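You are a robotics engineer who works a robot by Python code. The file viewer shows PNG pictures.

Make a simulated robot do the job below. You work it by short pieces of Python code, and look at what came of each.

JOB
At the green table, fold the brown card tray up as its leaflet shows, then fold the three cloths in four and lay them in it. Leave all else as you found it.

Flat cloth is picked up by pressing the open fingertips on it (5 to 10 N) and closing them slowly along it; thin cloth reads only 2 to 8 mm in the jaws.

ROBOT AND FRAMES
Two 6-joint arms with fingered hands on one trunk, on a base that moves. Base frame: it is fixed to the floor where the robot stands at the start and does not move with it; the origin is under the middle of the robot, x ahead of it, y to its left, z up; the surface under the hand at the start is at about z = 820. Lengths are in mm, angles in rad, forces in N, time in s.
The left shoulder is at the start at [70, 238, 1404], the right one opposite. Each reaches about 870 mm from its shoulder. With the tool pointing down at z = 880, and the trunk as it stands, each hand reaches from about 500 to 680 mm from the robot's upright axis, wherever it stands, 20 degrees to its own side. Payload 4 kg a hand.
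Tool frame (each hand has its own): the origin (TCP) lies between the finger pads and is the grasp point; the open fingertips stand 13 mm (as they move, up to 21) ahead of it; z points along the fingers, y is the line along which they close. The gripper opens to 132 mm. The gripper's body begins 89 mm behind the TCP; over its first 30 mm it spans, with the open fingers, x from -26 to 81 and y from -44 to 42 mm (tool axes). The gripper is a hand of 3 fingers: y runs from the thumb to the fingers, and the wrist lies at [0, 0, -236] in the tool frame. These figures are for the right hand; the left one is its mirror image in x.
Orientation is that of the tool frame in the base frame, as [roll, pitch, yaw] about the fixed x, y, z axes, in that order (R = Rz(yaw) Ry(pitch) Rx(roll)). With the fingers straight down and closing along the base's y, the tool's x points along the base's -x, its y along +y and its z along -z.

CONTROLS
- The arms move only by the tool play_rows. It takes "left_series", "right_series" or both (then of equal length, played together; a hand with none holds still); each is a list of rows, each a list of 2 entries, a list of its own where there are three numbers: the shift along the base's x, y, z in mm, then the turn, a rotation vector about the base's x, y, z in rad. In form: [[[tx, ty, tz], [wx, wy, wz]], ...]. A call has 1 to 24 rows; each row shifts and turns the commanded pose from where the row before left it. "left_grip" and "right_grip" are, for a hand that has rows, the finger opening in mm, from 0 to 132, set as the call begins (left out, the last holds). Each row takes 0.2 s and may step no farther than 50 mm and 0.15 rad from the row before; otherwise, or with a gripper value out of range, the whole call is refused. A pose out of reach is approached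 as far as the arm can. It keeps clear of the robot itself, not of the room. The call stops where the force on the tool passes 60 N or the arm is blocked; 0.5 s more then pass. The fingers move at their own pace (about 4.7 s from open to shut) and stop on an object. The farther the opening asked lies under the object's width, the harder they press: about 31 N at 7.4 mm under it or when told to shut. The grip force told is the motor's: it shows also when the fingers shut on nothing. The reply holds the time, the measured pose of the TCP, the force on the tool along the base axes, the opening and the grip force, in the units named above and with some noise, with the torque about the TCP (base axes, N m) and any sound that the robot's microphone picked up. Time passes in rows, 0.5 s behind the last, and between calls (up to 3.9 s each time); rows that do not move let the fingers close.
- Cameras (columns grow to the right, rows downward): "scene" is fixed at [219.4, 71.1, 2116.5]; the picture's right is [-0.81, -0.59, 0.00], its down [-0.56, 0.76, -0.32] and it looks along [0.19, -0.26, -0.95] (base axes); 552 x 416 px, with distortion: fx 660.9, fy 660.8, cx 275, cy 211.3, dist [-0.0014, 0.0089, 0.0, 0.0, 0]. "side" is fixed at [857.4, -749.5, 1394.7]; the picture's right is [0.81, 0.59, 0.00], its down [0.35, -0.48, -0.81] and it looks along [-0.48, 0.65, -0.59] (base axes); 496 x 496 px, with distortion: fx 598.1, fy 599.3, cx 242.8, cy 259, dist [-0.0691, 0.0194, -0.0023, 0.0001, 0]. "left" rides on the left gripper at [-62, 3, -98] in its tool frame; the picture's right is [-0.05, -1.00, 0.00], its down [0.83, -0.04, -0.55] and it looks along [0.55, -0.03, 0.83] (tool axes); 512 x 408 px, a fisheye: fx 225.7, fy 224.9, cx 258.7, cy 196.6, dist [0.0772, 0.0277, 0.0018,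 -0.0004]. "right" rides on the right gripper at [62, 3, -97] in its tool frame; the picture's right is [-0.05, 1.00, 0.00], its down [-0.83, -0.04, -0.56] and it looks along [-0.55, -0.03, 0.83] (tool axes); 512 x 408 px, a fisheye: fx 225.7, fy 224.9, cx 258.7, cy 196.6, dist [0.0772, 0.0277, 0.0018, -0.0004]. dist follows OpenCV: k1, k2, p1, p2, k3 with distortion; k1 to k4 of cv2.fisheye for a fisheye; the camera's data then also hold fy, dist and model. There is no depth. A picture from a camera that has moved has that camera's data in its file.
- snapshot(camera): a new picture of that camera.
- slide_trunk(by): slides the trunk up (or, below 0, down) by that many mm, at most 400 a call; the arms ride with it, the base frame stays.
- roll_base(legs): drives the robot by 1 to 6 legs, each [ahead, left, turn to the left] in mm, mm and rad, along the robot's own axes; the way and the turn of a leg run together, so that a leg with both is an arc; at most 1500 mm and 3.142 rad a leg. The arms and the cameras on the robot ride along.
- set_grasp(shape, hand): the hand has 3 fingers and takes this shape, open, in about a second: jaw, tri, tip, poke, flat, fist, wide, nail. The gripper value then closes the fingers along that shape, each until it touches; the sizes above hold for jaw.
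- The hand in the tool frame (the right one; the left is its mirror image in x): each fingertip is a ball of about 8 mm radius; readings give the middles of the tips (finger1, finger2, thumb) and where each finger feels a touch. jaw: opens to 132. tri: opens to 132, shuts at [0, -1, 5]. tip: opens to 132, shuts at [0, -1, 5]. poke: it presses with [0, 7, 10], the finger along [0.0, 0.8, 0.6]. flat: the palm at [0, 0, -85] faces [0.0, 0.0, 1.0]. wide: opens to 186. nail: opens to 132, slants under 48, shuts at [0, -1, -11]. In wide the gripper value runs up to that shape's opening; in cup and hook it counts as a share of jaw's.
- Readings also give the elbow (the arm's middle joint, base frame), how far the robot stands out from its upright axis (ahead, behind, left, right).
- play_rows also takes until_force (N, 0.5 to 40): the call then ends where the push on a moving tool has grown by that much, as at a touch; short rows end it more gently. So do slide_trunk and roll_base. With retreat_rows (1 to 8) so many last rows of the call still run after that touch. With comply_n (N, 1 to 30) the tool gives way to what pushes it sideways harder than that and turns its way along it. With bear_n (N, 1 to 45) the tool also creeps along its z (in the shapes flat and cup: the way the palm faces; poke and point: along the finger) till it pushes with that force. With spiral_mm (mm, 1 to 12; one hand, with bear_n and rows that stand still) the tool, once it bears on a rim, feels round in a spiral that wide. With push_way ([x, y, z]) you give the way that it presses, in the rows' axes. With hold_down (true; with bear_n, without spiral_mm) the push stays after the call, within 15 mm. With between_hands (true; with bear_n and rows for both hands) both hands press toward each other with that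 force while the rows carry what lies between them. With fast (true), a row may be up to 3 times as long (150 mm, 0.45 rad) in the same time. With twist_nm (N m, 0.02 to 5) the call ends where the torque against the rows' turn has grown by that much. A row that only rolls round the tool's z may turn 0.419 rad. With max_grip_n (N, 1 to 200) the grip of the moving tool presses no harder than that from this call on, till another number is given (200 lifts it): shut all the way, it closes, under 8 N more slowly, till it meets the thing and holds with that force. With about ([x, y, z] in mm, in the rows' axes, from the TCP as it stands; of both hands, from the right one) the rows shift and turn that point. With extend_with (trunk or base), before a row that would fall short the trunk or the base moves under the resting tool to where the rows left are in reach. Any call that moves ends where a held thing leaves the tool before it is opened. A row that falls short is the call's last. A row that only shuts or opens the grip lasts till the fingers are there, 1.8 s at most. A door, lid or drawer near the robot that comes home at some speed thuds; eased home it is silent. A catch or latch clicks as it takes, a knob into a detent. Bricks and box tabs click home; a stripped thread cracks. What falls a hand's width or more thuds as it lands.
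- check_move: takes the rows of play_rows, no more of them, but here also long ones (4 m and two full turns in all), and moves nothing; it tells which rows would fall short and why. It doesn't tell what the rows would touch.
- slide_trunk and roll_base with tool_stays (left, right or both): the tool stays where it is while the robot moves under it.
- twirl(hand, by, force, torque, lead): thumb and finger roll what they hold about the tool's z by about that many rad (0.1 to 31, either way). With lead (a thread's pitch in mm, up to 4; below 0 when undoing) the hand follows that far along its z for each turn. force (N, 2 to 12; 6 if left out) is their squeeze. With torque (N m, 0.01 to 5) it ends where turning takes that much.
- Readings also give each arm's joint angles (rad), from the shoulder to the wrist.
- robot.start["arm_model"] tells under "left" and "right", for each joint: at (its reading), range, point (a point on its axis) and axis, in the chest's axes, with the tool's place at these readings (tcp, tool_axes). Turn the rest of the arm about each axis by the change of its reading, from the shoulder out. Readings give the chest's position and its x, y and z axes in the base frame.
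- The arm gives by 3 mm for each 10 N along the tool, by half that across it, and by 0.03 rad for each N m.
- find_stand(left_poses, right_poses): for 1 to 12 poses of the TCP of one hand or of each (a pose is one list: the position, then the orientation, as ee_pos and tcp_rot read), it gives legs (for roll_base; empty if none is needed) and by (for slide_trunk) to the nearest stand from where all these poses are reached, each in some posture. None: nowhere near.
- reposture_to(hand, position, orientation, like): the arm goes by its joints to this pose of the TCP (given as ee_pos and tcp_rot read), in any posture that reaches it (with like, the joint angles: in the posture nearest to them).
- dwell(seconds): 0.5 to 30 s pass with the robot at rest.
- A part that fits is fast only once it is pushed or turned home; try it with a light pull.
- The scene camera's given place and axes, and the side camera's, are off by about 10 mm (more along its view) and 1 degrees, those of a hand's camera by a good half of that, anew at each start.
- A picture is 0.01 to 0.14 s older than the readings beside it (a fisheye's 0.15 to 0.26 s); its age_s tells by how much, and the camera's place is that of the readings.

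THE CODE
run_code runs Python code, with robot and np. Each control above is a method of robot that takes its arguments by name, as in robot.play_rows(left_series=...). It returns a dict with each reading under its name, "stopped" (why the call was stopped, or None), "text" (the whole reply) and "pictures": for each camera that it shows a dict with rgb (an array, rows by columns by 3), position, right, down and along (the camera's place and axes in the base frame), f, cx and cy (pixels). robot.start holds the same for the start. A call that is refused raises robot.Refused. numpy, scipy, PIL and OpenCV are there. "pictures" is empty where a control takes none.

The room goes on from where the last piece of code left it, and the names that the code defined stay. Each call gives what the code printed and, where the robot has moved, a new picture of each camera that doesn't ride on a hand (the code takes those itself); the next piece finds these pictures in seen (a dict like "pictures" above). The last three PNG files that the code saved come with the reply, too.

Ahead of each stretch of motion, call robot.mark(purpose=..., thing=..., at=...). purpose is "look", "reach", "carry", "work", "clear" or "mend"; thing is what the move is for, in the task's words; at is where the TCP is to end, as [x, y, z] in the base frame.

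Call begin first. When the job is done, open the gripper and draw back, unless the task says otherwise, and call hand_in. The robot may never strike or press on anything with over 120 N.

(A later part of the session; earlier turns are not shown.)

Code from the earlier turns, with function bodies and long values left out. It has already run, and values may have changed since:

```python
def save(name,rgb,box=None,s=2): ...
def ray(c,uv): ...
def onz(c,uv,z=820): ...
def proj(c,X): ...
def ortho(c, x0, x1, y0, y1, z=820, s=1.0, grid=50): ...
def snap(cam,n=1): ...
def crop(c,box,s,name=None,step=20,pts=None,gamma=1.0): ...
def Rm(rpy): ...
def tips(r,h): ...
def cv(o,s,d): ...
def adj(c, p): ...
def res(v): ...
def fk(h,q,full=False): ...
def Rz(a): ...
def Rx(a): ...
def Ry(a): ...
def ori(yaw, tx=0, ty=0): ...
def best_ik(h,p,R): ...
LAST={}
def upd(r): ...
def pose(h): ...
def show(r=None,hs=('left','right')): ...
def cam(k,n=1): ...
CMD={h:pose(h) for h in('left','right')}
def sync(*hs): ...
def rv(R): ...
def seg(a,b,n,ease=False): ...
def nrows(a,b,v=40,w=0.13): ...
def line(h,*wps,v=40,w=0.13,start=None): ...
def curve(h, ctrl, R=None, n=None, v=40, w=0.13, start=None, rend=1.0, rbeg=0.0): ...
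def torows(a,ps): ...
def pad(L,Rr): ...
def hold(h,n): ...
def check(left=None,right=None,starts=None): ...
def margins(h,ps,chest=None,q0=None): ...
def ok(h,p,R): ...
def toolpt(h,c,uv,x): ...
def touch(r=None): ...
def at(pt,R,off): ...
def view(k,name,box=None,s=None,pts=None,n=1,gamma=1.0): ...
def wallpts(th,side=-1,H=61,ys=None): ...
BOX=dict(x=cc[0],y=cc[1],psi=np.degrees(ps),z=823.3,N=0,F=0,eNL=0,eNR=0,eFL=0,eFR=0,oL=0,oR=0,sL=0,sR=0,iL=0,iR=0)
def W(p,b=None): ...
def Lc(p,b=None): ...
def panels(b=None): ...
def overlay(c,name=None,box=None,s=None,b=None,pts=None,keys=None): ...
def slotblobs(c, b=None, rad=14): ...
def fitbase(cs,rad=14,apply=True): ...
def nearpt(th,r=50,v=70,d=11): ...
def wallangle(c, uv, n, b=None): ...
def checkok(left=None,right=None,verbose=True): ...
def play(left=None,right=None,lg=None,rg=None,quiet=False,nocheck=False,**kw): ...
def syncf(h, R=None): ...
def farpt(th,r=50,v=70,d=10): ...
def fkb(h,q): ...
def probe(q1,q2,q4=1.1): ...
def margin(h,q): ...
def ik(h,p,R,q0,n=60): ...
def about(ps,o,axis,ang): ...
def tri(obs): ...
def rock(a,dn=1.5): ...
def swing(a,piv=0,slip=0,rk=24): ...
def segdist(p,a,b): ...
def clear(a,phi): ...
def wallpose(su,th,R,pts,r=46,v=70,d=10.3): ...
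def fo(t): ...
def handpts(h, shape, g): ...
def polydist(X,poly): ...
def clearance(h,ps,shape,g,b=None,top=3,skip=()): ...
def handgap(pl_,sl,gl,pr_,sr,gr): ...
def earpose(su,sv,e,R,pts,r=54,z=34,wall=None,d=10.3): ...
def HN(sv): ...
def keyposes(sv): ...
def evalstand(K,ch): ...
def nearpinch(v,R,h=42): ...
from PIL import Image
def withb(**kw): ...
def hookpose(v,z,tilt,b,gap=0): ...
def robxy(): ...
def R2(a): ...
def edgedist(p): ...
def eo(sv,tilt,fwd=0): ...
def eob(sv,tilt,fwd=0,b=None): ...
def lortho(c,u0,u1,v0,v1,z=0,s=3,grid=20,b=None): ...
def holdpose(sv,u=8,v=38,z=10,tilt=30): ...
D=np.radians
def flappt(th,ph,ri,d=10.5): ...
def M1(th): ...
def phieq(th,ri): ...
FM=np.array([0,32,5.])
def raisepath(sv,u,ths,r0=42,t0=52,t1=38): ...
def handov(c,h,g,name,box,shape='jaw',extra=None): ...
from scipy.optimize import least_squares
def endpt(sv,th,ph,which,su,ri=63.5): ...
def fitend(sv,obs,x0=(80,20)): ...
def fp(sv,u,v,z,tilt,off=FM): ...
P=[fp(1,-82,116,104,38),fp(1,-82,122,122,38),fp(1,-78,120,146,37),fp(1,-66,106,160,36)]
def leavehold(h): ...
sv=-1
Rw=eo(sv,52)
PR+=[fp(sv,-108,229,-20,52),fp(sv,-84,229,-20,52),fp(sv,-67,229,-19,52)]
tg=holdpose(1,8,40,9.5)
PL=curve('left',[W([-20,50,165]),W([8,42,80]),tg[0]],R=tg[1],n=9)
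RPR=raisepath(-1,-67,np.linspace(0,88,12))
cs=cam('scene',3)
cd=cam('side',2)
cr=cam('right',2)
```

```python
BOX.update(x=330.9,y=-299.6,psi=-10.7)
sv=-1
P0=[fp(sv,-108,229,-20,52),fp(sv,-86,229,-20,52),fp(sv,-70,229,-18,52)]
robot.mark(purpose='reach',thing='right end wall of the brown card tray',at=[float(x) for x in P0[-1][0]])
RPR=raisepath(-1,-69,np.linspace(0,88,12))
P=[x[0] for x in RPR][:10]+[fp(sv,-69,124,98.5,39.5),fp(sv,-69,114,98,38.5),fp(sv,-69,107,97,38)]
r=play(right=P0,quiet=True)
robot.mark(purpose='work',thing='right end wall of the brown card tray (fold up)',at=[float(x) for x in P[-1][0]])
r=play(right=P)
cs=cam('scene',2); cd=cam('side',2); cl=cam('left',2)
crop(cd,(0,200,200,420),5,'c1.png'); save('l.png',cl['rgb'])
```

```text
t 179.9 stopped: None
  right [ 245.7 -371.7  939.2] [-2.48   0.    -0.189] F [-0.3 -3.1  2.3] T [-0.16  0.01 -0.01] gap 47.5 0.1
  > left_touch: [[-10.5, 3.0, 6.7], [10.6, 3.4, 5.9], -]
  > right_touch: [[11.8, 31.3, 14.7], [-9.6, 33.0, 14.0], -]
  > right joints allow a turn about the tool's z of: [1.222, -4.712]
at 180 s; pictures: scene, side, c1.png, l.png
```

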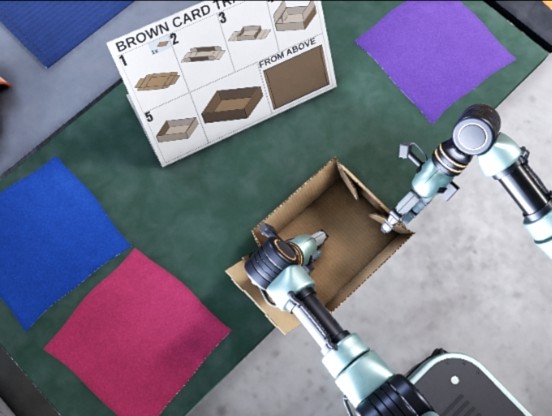

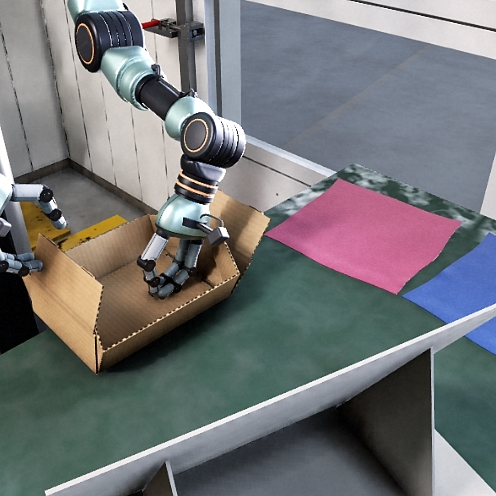

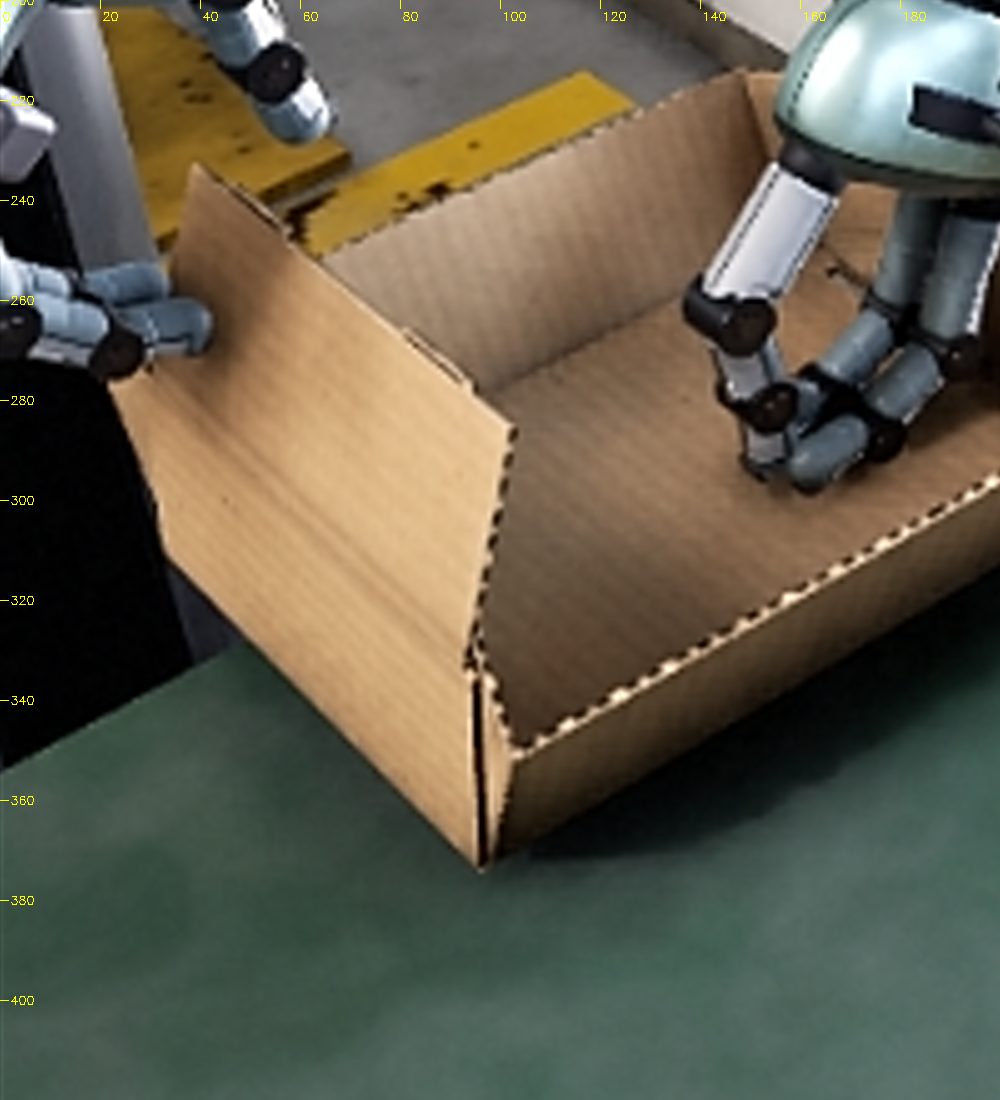

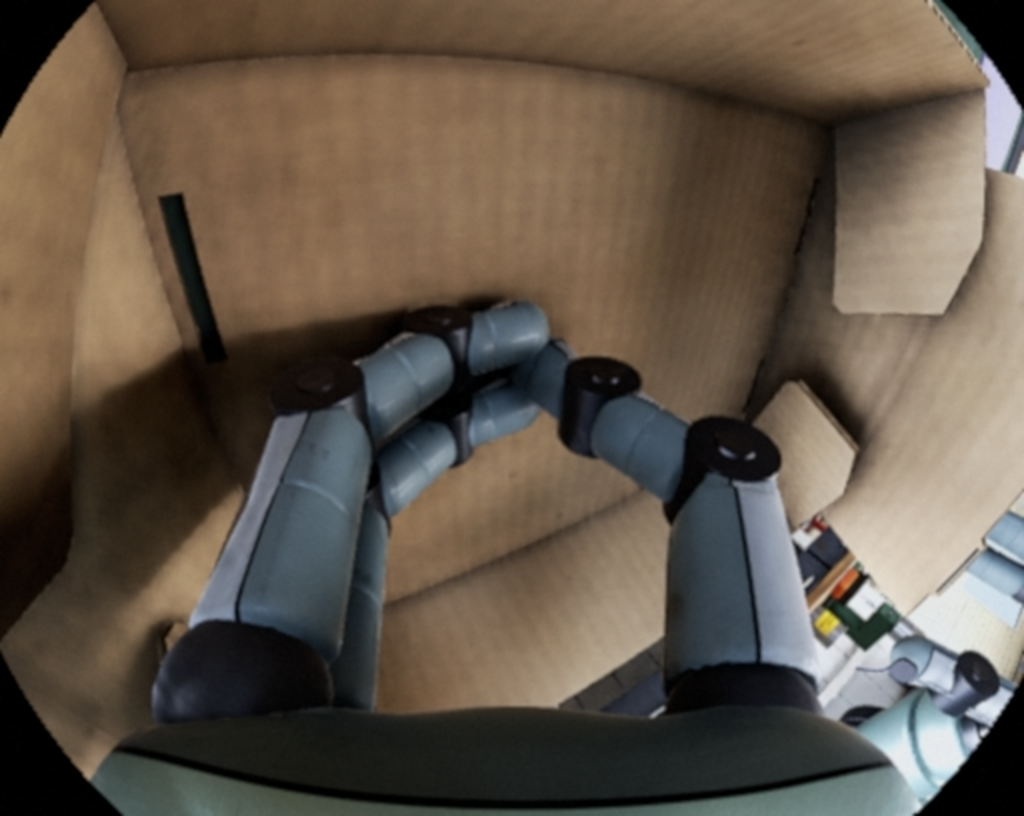

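```python
C0=np.array([118.3,-1.5]); LO,LS,LI=64.,6.,62.
def dv(a): return np.array([np.cos(D(a)),np.sin(D(a))])
def chain(th,ph):
    c1=C0+LO*dv(th); c2=c1+LS*dv(th+ph/2); return c1,c2,c2+LI*dv(th+ph)
def innerpt(th,ph,ri,d=9.5): return chain(th,ph)[1]+ri*dv(th+ph)+d*dv(th+ph-90)
def outerpt(th,r,d=9.5): return C0+r*dv(th)+d*dv(th-90)
def endpt(sv,th,ph,which,su):
    c1,c2,c3=chain(th,ph)
    (v,z),u=(c1,87.8) if which=='top' else (c3,81.2)
    return W([su*u,sv*v,z])
x,res=fitend(-1,[(cd,'tip',-1,(39.6,232.6)),(cd,'tip',1,(102.4,285.4)),(cd,'top',1,(93.8,333.0)),(cd,'top',-1,(22.2,276.8))]); print(x,res)
ft=[Lc(t) for t in tips(LAST,'right')]; print(np.round(ft,1))
fb=(ft[0]+ft[1])/2; c1,c2,c3=chain(*x); q=np.array([-fb[1],fb[2]])-c2
print('ri',q@dv(x.sum()),'d',q@dv(x.sum()-90))
for t in (60,70,80,86,90):
    ps=fp(-1,-10,130,52,t); print(t,margins('right',[ps]),clearance('right',ps,'jaw',48,top=1,skip=()))
for t in (20,12,8,4,0):
    ps=at(W([0,-116,26]),eo(-1,t),np.array([0,0,5.])); print(t,margins('right',[ps]))
```

```text
[92.363 25.664] [-0.2  0.5  0.2  1.  -2.1  4.   4.3 -2.1]
[[ -58.  -107.9   90.9]
 [ -82.4 -108.5   91.3]
 [ -71.2  -57.8  132.2]]
ri 22.92386239800585 d 5.54376141804032
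60 ([0.38], array([ 0.619,  0.132,  0.   ,  0.778,  1.145, -1.589,  1.368])) [(-8.3, 'eNR', 'f2m0')]
70 ([0.12], array([ 0.747,  0.157,  0.   ,  0.425,  1.306, -1.596,  1.147])) [(-9.3, 'eNR', 'f2m0')]
80 ([-1], array([ 0.988,  0.174,  0.   ,  0.25 ,  1.4  , -1.632,  0.817])) [(-10.3, 'eNR', 'f2m0')]
86 ([-1], array([ 1.054,  0.182,  0.   ,  0.25 ,  1.447, -1.689,  0.691])) [(-10.4, 'eNR', 'f2m0')]
90 ([-1], array([ 1.096,  0.185,  0.   ,  0.25 ,  1.469, -1.732,  0.607])) [(-10.0, 'eNR', 'f2m0')]
20 ([0.15], array([ 0.601, -0.096,  0.   ,  0.983,  0.27 , -1.577,  1.605]))
12 ([0.08], array([ 0.607, -0.16 ,  0.   ,  0.992,  0.079, -1.593,  1.641]))
8 ([0.05], array([ 0.612, -0.192,  0.   ,  0.985, -0.017, -1.596,  1.658]))
4 ([0.02], array([ 0.619, -0.223,  0.   ,  0.97 , -0.111, -1.596,  1.675]))
0 ([-0.0], array([ 0.63 , -0.253,  0.   ,  0.944, -0.203, -1.592,  1.695]))
at 180 s; pictures: none, as the robot has not moved
```

```python
off=np.array([161.8,-484.5,828.8])-PR[12][0]; print('offset at pre-pose',off, 'now',pose('right')[0]-CMD['right'][0])
CMD['right']=(CMD['right'][0]+off,CMD['right'][1])
if '_panels0' not in globals(): _panels0=panels
def panels(b=None):
    b=b or BOX; Pn=_panels0(b)
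    for s,sv in (('L',1),('R',-1)):
        th=b['o'+s]; a2=th+b['s'+s]; a3=a2+b['i'+s]
        c1=C0+LO*dv(th); c2=c1+LS*dv(a2); c3=c2+LI*dv(a3)
        q=lambda a,c,u: np.array([W([-u,sv*a[0],a[1]],b),W([-u,sv*c[0],c[1]],b),W([u,sv*c[0],c[1]],b),W([u,sv*a[0],a[1]],b)])
        Pn['o'+s]=q(C0,c1,87.8); Pn['s'+s]=q(c1,c2,81.2); Pn['i'+s]=q(c2,c3,81.2)
    return Pn
BOX.update(oR=92,sR=13,iR=13,eNR=106,eFR=104,N=74,F=69)
cs=cam('scene',3); cd=cam('side',3); cl=cam('left',2)
overlay(cd,'a_side.png',box=(0,200,200,420)); overlay(cs,'a_scene.png',box=(290,130,440,280)); overlay(cl,'l.png',box=(300,0,512,340))
```

```text
offset at pre-pose [-2.18  -0.739 -5.795] now [-1.644 -1.525 -4.741]
at 180 s; pictures: a_side.png, a_scene.png, l.png
```

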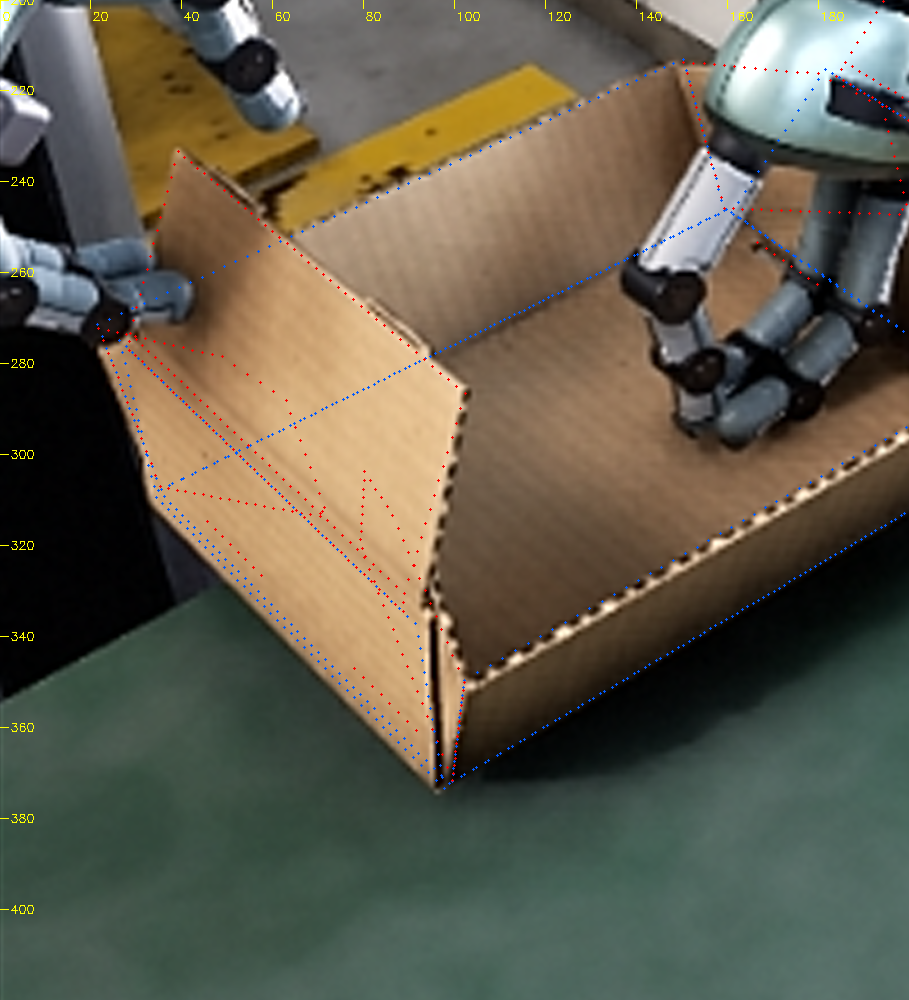

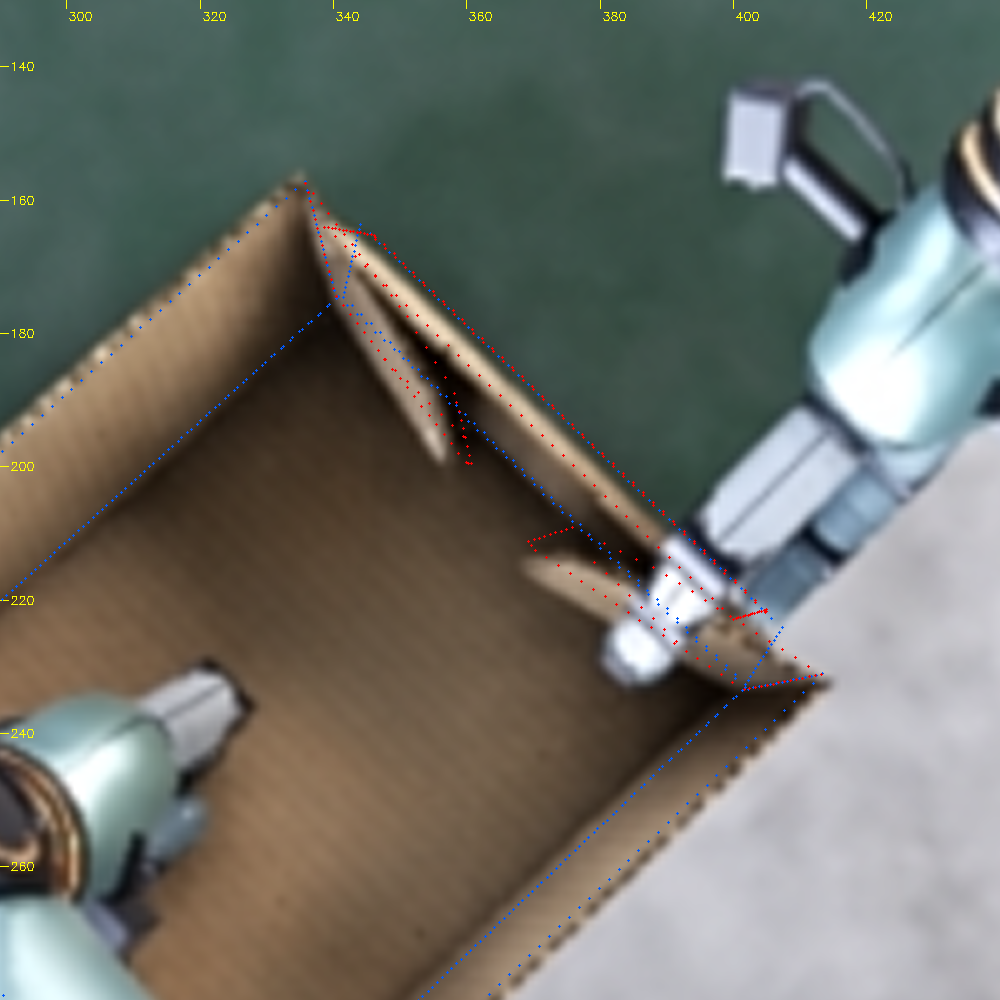

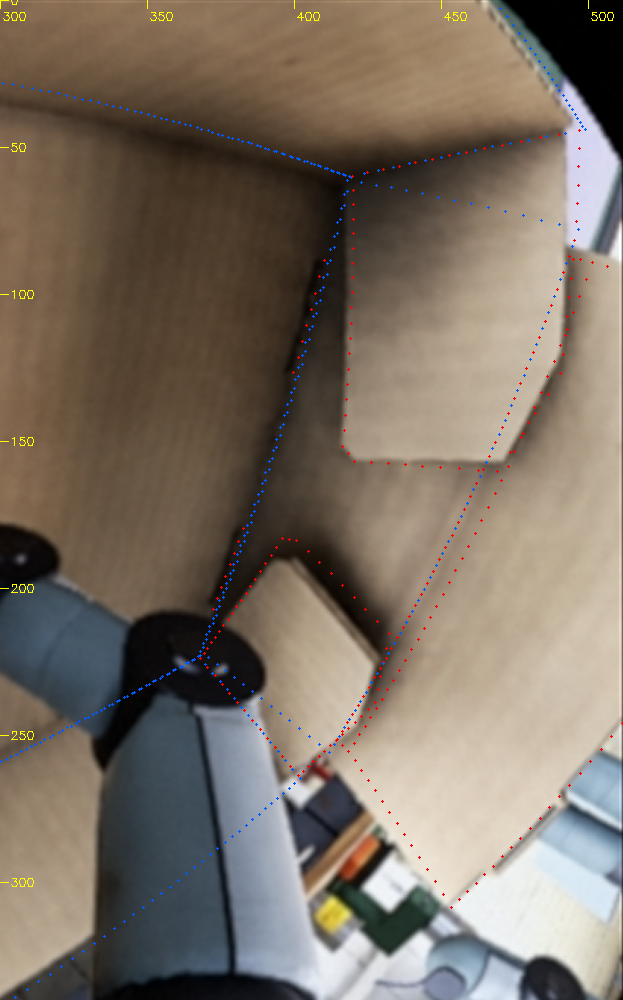

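```python
def fpy(sv,u,v,z,tilt,yaw=0,off=FM):
    # yaw>0 swings the wrist toward the robot
    R=Rz(D(sv*yaw))@eo(sv,tilt)
    return at(W([u,sv*v,z]),R,off)
HO=[(-69,110,91,45),(-69,112,90,52),(-68,114,89,59),(-68,116,87,66),(-67,118,84,73),(-66,121,78,79),(-65,123,70,83),(-64,125,61,85),(-63,125.5,53,85)]
for yaw in (0,5,10):
    P=[fpy(-1,u,v,z,t,yaw*min(1,(i+1)/6)) for i,(u,v,z,t) in enumerate(HO)]
    print(yaw,margins('right',P), np.round(Lc(P[-1][0]-236*P[-1][1][:,2])))
print(checkok(right=[fpy(-1,u,v,z,t,0) for (u,v,z,t) in HO]))
```

```text
0 ([0.2, 0.26, 0.31, 0.34, 0.36, 0.34, 0.31, 0.28, 0.16], array([ 0.601,  0.189,  0.   ,  0.462,  1.568, -1.718,  1.058])) [ -63. -363.  106.]
5 ([0.2, 0.26, 0.31, 0.34, 0.37, 0.38, 0.39, 0.38, 0.38], array([ 0.457,  0.2  ,  0.   ,  0.701,  1.646, -1.63 ,  1.168])) [ -84. -362.  106.]
10 ([0.2, 0.26, 0.31, 0.35, 0.37, 0.38, 0.38, 0.38, 0.38], array([ 0.352,  0.208,  0.   ,  0.861,  1.698, -1.534,  1.232])) [-104. -359.  106.]
True
at 180 s; pictures: scene, side
```

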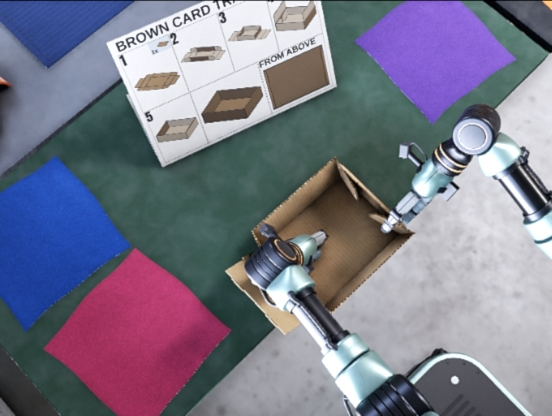

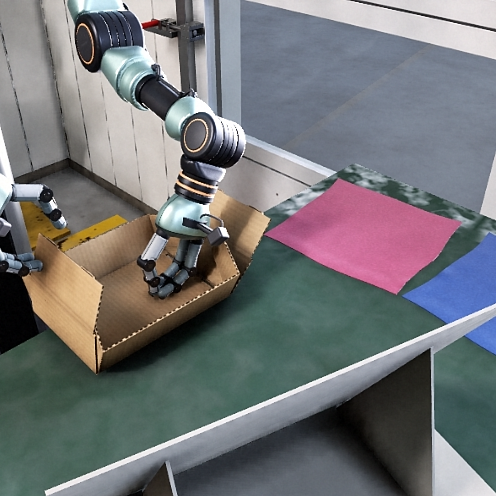

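```python
HO=[(-69,110,91,45,0),(-68,112,90,52,1),(-66,114,89,59,2),(-63,116,87,66,3),(-59,118,84,73,4),(-53,121,78,79,5),(-46,123,70,83,6),(-39,125,61,85,7),(-33,125.5,53,85,7)]
P=[fpy(-1,*h) for h in HO]
print(margins('right',P)[0])
robot.mark(purpose='work',thing='right inner wall of the brown card tray (fold over)',at=[float(x) for x in P[-1][0]])
r=play(right=P)
cs=cam('scene',2); cd=cam('side',2); cl=cam('left',2); cr=cam('right',2)
print(np.round([Lc(t) for t in tips(LAST,'right')],1))
BOX.update(oR=93,sR=3,iR=3)
overlay(cd,'a_side.png',box=(0,200,200,420)); overlay(cs,'a_scene.png',box=(290,100,470,280)); save('r.png',cr['rgb'])
```

```text
[0.2, 0.26, 0.31, 0.34, 0.36, 0.38, 0.4, 0.33, 0.16]
t 182.2 stopped: None
  right [ 275.1 -421.   909.5] [-1.655 -0.005 -0.312] F [-1.3 -2.7  1.7] T [-0.07  0.03 -0.09] gap 46.8 0.0
  > left_touch: [[-10.5, 2.6, 6.2], [11.6, 2.3, 6.3], -]
  > right_touch: [-, [-16.3, 29.7, 13.9], -]
  > right joints allow a turn about the tool's z of: [1.92, -4.014]
[[ -20.7 -128.9   53.7]
 [ -43.1 -125.7   56. ]
 [ -32.4 -121.9  118.5]]
at 182 s; pictures: scene, side, a_side.png, a_scene.png, r.png
```

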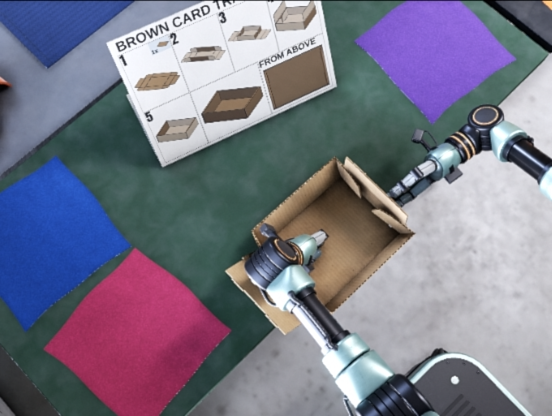

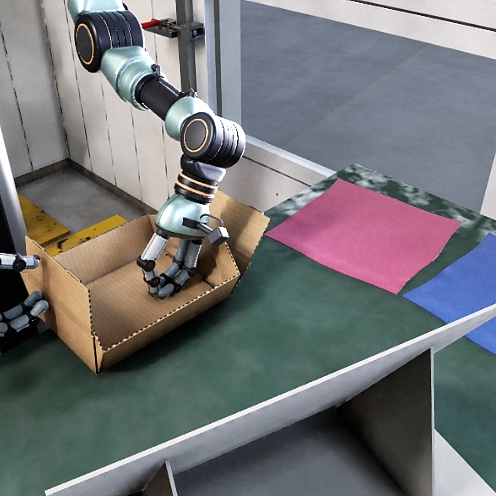

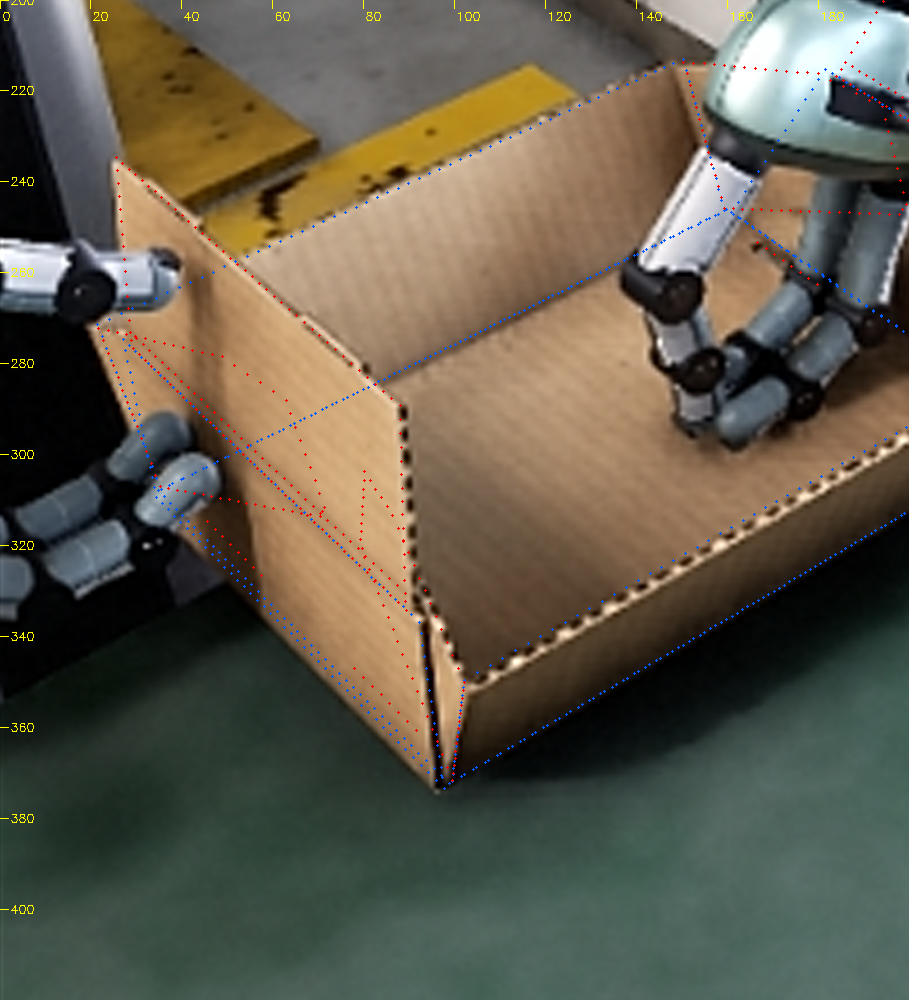

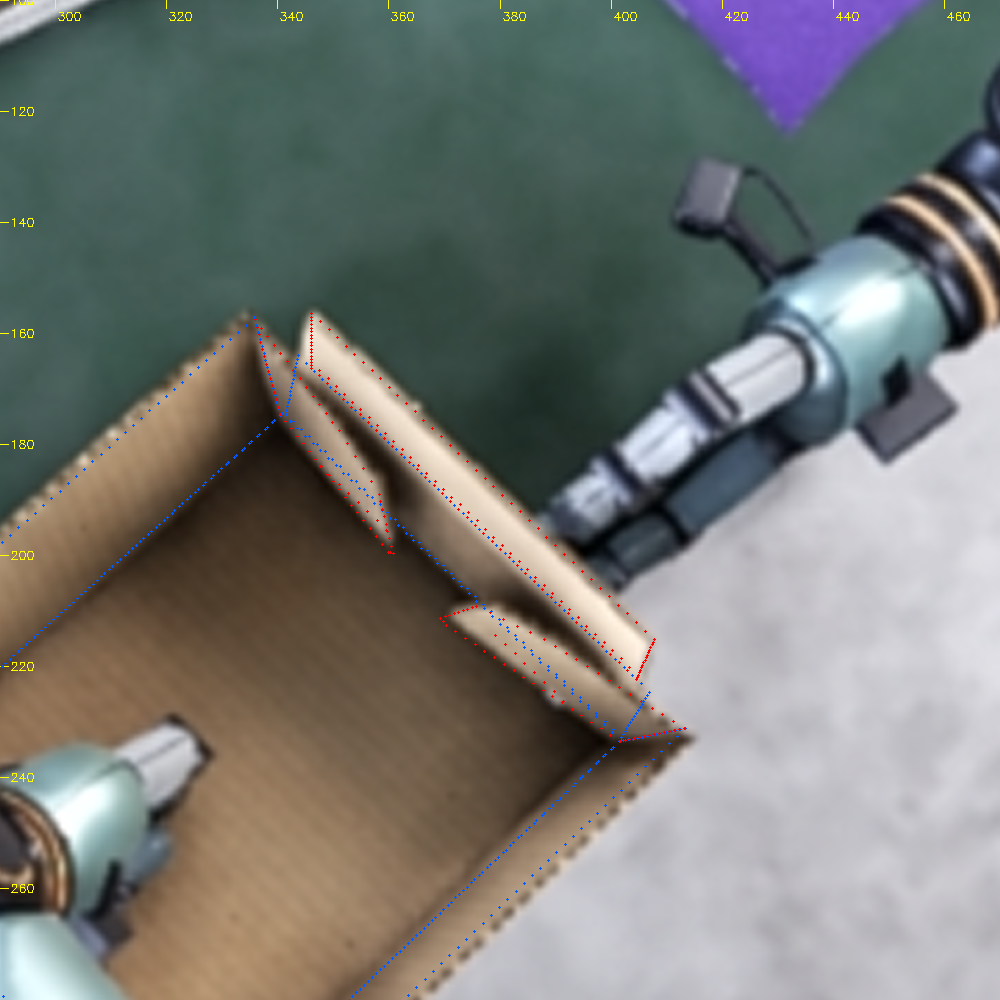

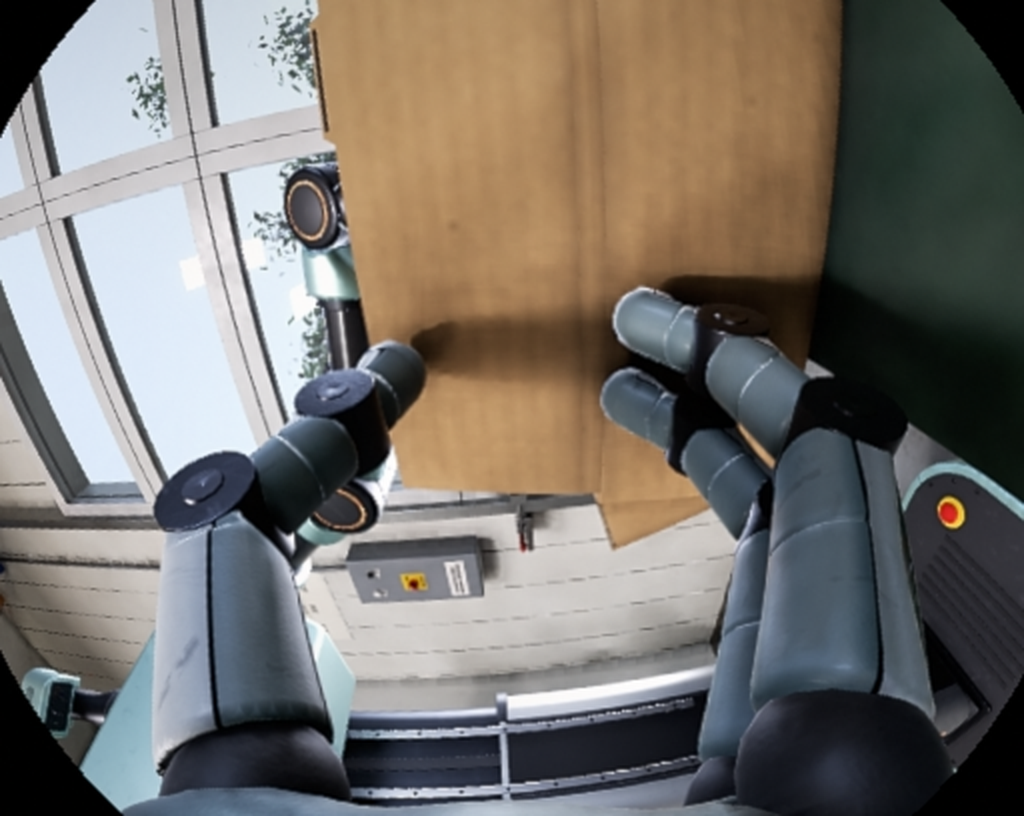

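```python
from scipy.optimize import brentq
def thumbstate(vf,zf,tilt,g=48,th=None):
    th=th if th is not None else brentq(lambda t:(np.array([vf,zf])-C0)@dv(t-90)-9.5,40,120)
    dist=g+17; tb=np.array([vf-dist*np.cos(D(tilt)),zf+dist*np.sin(D(tilt))])+1.0*np.array([np.sin(D(tilt)),np.cos(D(tilt))])
    f=lambda ph:(tb-chain(th,ph)[1])@dv(th+ph-90)-9.5
    try: ph=brentq(f,-20,200)
    except Exception: ph=np.nan
    return round(th,1),round(ph,1),round(float((tb-chain(th,ph)[1])@dv(th+ph)),1),np.round(tb,1)
FO=[(-31,128,55,78,6),(-29,130,55,71,5),(-27,131,54.5,64,4),(-26,131,53.5,57,3),(-25,131,52,50,2),(-24,130.7,50,43,1),(-23,130.5,47.5,36,0),(-22,130,45,29,0),(-21,129.5,42,22,0)]
for f in FO: print(f,thumbstate(f[1],f[2],f[3]))
P=[fpy(-1,*h) for h in FO]
print(margins('right',P)[0], [handgap(pose('left'),'jaw',0,p,'jaw',48)[0] for p in P])
```

```text
(-31, 128, 55, 78, 6) (89.8, nan, nan, array([115.5, 118.8]))
(-29, 130, 55, 71, 5) (87.8, nan, nan, array([109.8, 116.8]))
(-27, 131, 54.5, 64, 4) (86.7, nan, nan, array([103.4, 113.4]))
(-26, 131, 53.5, 57, 3) (86.7, nan, nan, array([ 96.4, 108.6]))
(-25, 131, 52, 50, 2) (86.6, 56.0, 44.5, array([ 90. , 102.4]))
(-24, 130.7, 50, 43, 1) (86.8, 67.4, 43.5, array([83.8, 95.1]))
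(-23, 130.5, 47.5, 36, 0) (86.9, 79.6, 43.1, array([78.5, 86.5]))
(-22, 130, 45, 29, 0) (87.3, 91.3, 43.8, array([73.6, 77.4]))
(-21, 129.5, 42, 22, 0) (87.8, 102.9, 45.7, array([69.6, 67.3]))
[0.41, 0.39, 0.37, 0.34, 0.31, 0.26, 0.21, 0.15, 0.09] [143.0, 140.3, 133.0, 124.9, 117.1, 109.4, 102.5, 96.3, 89.8]
at 182 s; pictures: none, as the robot has not moved
```

```python
FO=[(-32,128,57,78,6),(-30,130,60,71,5),(-28,131,60,64,4),(-27,131,57.5,57,3),(-26,131,54,50,2),(-25,130.7,49.5,43,1),(-24,130.3,44,36,0)]
for f in FO[3:]: print(f,thumbstate(f[1],f[2],f[3]))
P=[fpy(-1,*h) for h in FO]
r=play(right=P)
def look(tag=''):
    global cs,cd,cl,cr
    cs=cam('scene',2); cd=cam('side',2); cl=cam('left',2); cr=cam('right',2)
look()
print(np.round([Lc(t) for t in tips(LAST,'right')],1))
BOX.update(oR=88,sR=41,iR=41,eNR=92,eFR=92)
overlay(cd,'a_side.png',box=(0,200,200,420)); overlay(cs,'a_scene.png',box=(290,100,470,280)); overlay(cl,'l.png',box=(300,0,512,340))
```

```text
(-27, 131, 57.5, 57, 3) (86.9, nan, nan, array([ 96.4, 112.6]))
(-26, 131, 54, 50, 2) (86.7, 53.9, 46.0, array([ 90. , 104.4]))
(-25, 130.7, 49.5, 43, 1) (86.8, 68.0, 43.2, array([83.8, 94.6]))
(-24, 130.3, 44, 36, 0) (86.9, 84.1, 41.7, array([78.3, 83. ]))
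t 184.1 stopped: None
  right [ 288.6 -400.2  893.1] [-2.505 -0.007 -0.189] F [-0.5  0.   5.7] T [ 0.19 -0.04  0.01] gap 50.8 0.1
  > left_touch: [[-9.0, 2.9, 5.7], [11.2, 3.2, 6.2], -]
  > right_touch: [-, -, [-2.0, -39.3, 13.7]]
  > right joints allow a turn about the tool's z of: [1.396, -4.538]
[[ -11.6 -129.8   46.7]
 [ -34.9 -129.5   46.3]
 [ -23.2  -75.8   87.4]]
at 184 s; pictures: scene, side, a_side.png, a_scene.png, l.png
```

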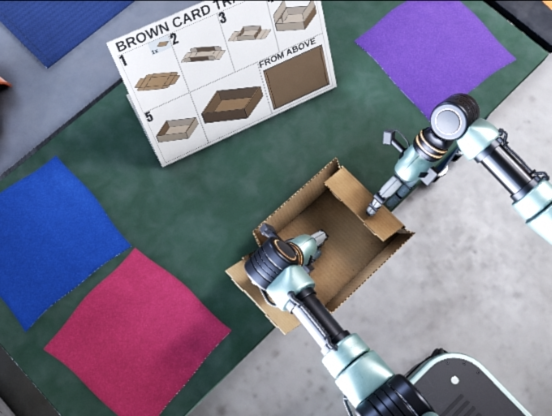

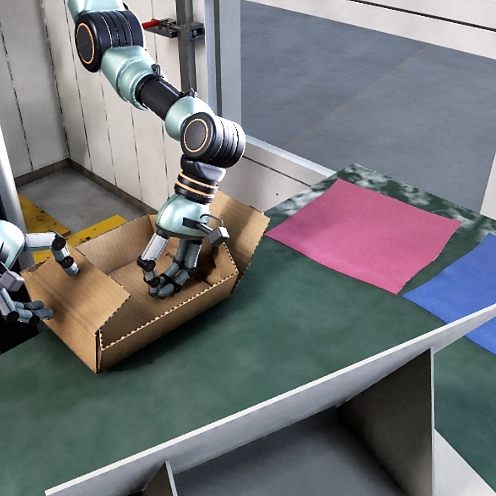

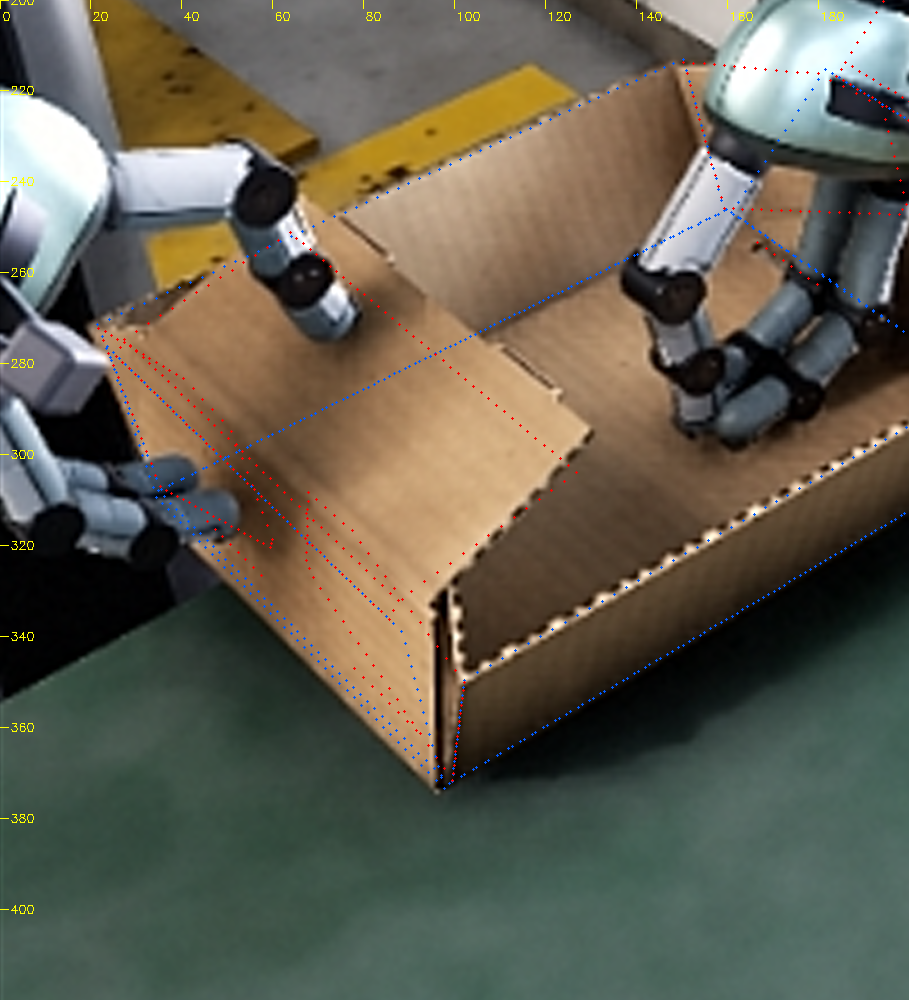

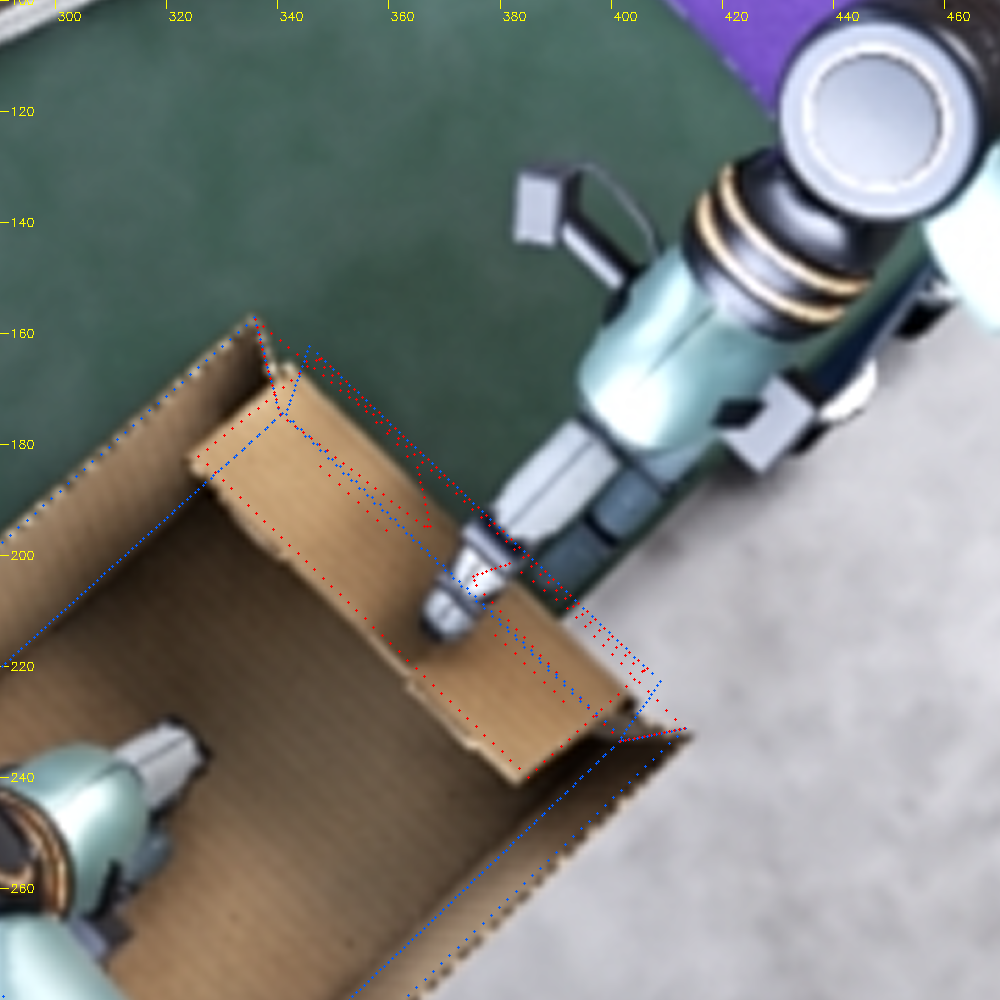

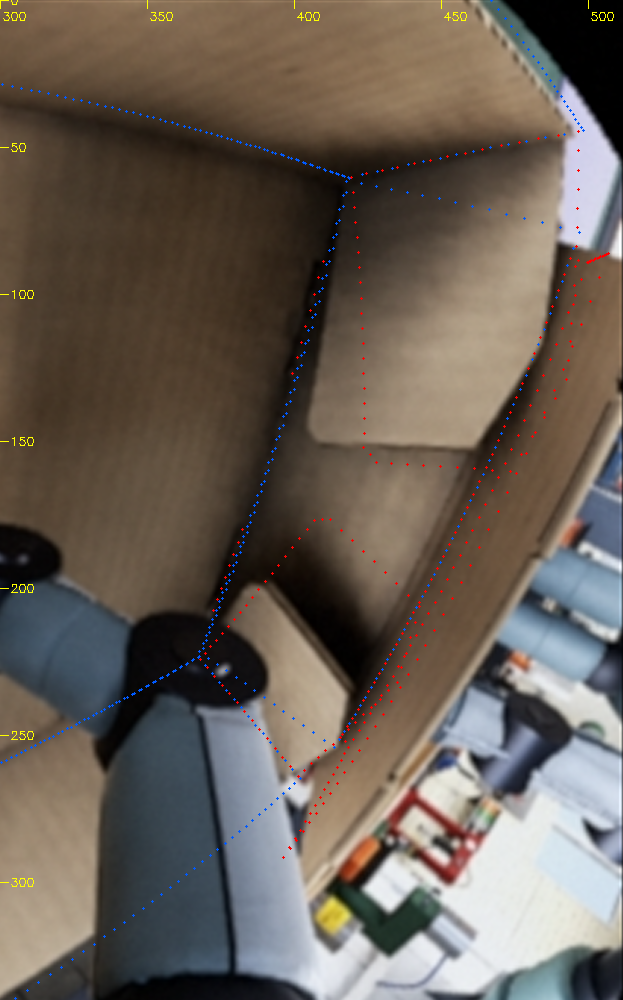

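```python
cs=cam('scene',4); cd=cam('side',4); cl=cam('left',4)
x,res=fitend(-1,[(cd,'tip',1,(129.6,295.0)),(cs,'tip',1,(324.0,183.0)),(cs,'tip',-1,(383.3,241.0)),(cs,'top',1,(342.3,165.3)),(cd,'top',1,(95.5,333.5))],x0=(95,65)); print(x,res)
Pn=panels(); print(np.round([Lc(p) for p in Pn['eNR']],1))
def earfit(key,wall,obs,x0):
    def f(x):
        Pn=panels(withb(**{key:x[0],wall:x[1]}))[key]
        return np.concatenate([np.array(proj(c,np.array([Pn[i]]))).reshape(2)-np.array(uv) for c,i,uv in obs])
    s=least_squares(f,x0); return s.x,np.round(s.fun,1)
crop(cl,(360,30,512,300),5,'l.png',step=10,gamma=0.7)
crop(cr,(0,0,512,408),2,'r.png')
```

```text
[97.281 61.737] [ 0.7 -0.1 -0.4 -0.5  0.  -0.3 -0.4  0.2 -0.   1.7]
[[ -88.9 -115.8    1. ]
 [ -13.  -113.    22.7]
 [ -10.2 -112.9   27.7]
 [ -20.7 -112.9   64.2]
 [ -47.2 -113.7   69.6]
 [-105.1 -115.8   57.7]]
at 184 s; pictures: l.png, r.png
```

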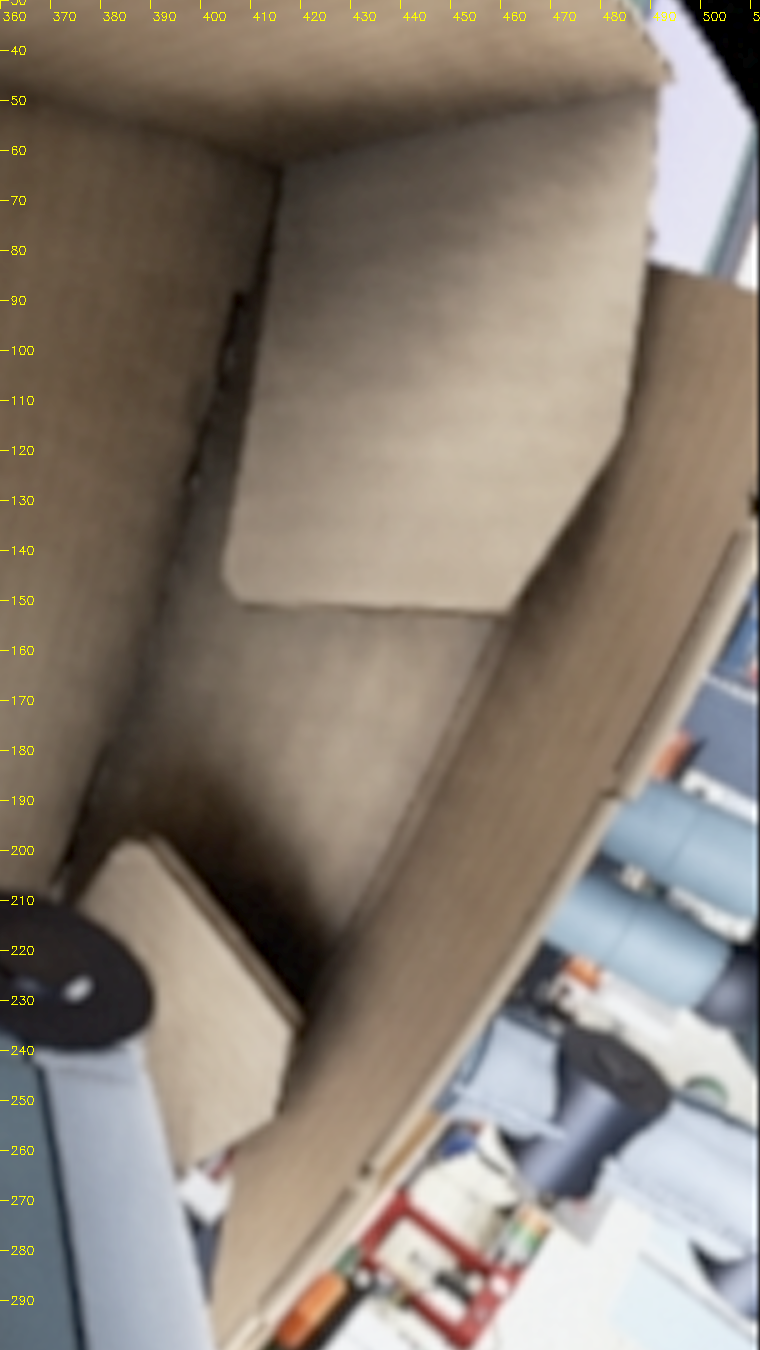

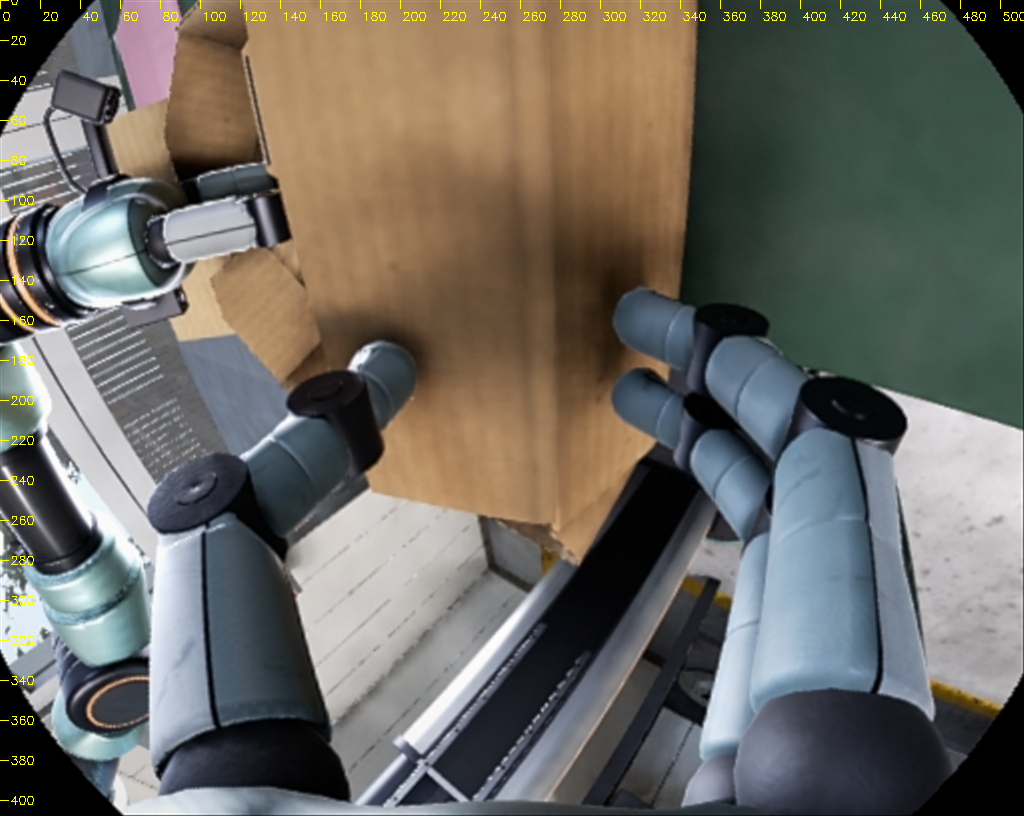

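```python
BOX.update(oR=97.3,sR=31,iR=31)
xf,res=earfit('eFR','F',[(cl,1,(404.5,145.5)),(cl,2,(408,150.5)),(cl,3,(462,152.5)),(cl,4,(484,118)),(cl,5,(491,48))],(115,72)); print(xf,res)
xn,res=earfit('eNR','N',[(cl,1,(383,198.5)),(cl,2,(388.5,198)),(cl,3,(418.5,237)),(cl,4,(415,254))],(115,74)); print(xn,res)
b=withb(eFR=xf[0],F=xf[1],eNR=xn[0],N=xn[1]); Pn=panels(b)
c1,c2,c3=chain(97.3,61.7); print(c1,c2,c3)
for k in ('eFR','eNR'):
    for i in (3,4,5):
        p=Lc(Pn[k][i]); q=np.array([-p[1],p[2]])-c2
        print(k,i,np.round(p,1),'along inner',round(q@dv(159),1),'gap below',round(-(q@dv(69))-1.5,1))
```

```text
[119.947  69.682] [-0.2 -0.9  0.1 -0.8 -1.2  0.3  1.6  1.5  5.5 -2.4]
[120.572  70.083] [ 0.9 -0.2 -0.4  2.1 -0.9 -1.   1.2 -0.4]
[110.168  61.981] [106.462  66.7  ] [48.58  88.918]
eFR 3 [ 36.1 -74.4  65.3] along inner 29.5 gap below 11.3
eFR 4 [ 59.9 -86.3  69.8] along inner 19.9 gap below 2.8
eFR 5 [ 109.4 -115.8   56.3] along inner -12.5 gap below 4.9
eNR 3 [-36.1 -73.6  64.8] along inner 30.0 gap below 12.1
eNR 4 [-59.7 -85.8  69.5] along inner 20.3 gap below 3.3
eNR 5 [-109.  -115.8   56.4] along inner -12.4 gap below 4.8
at 184 s; pictures: none, as the robot has not moved
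```

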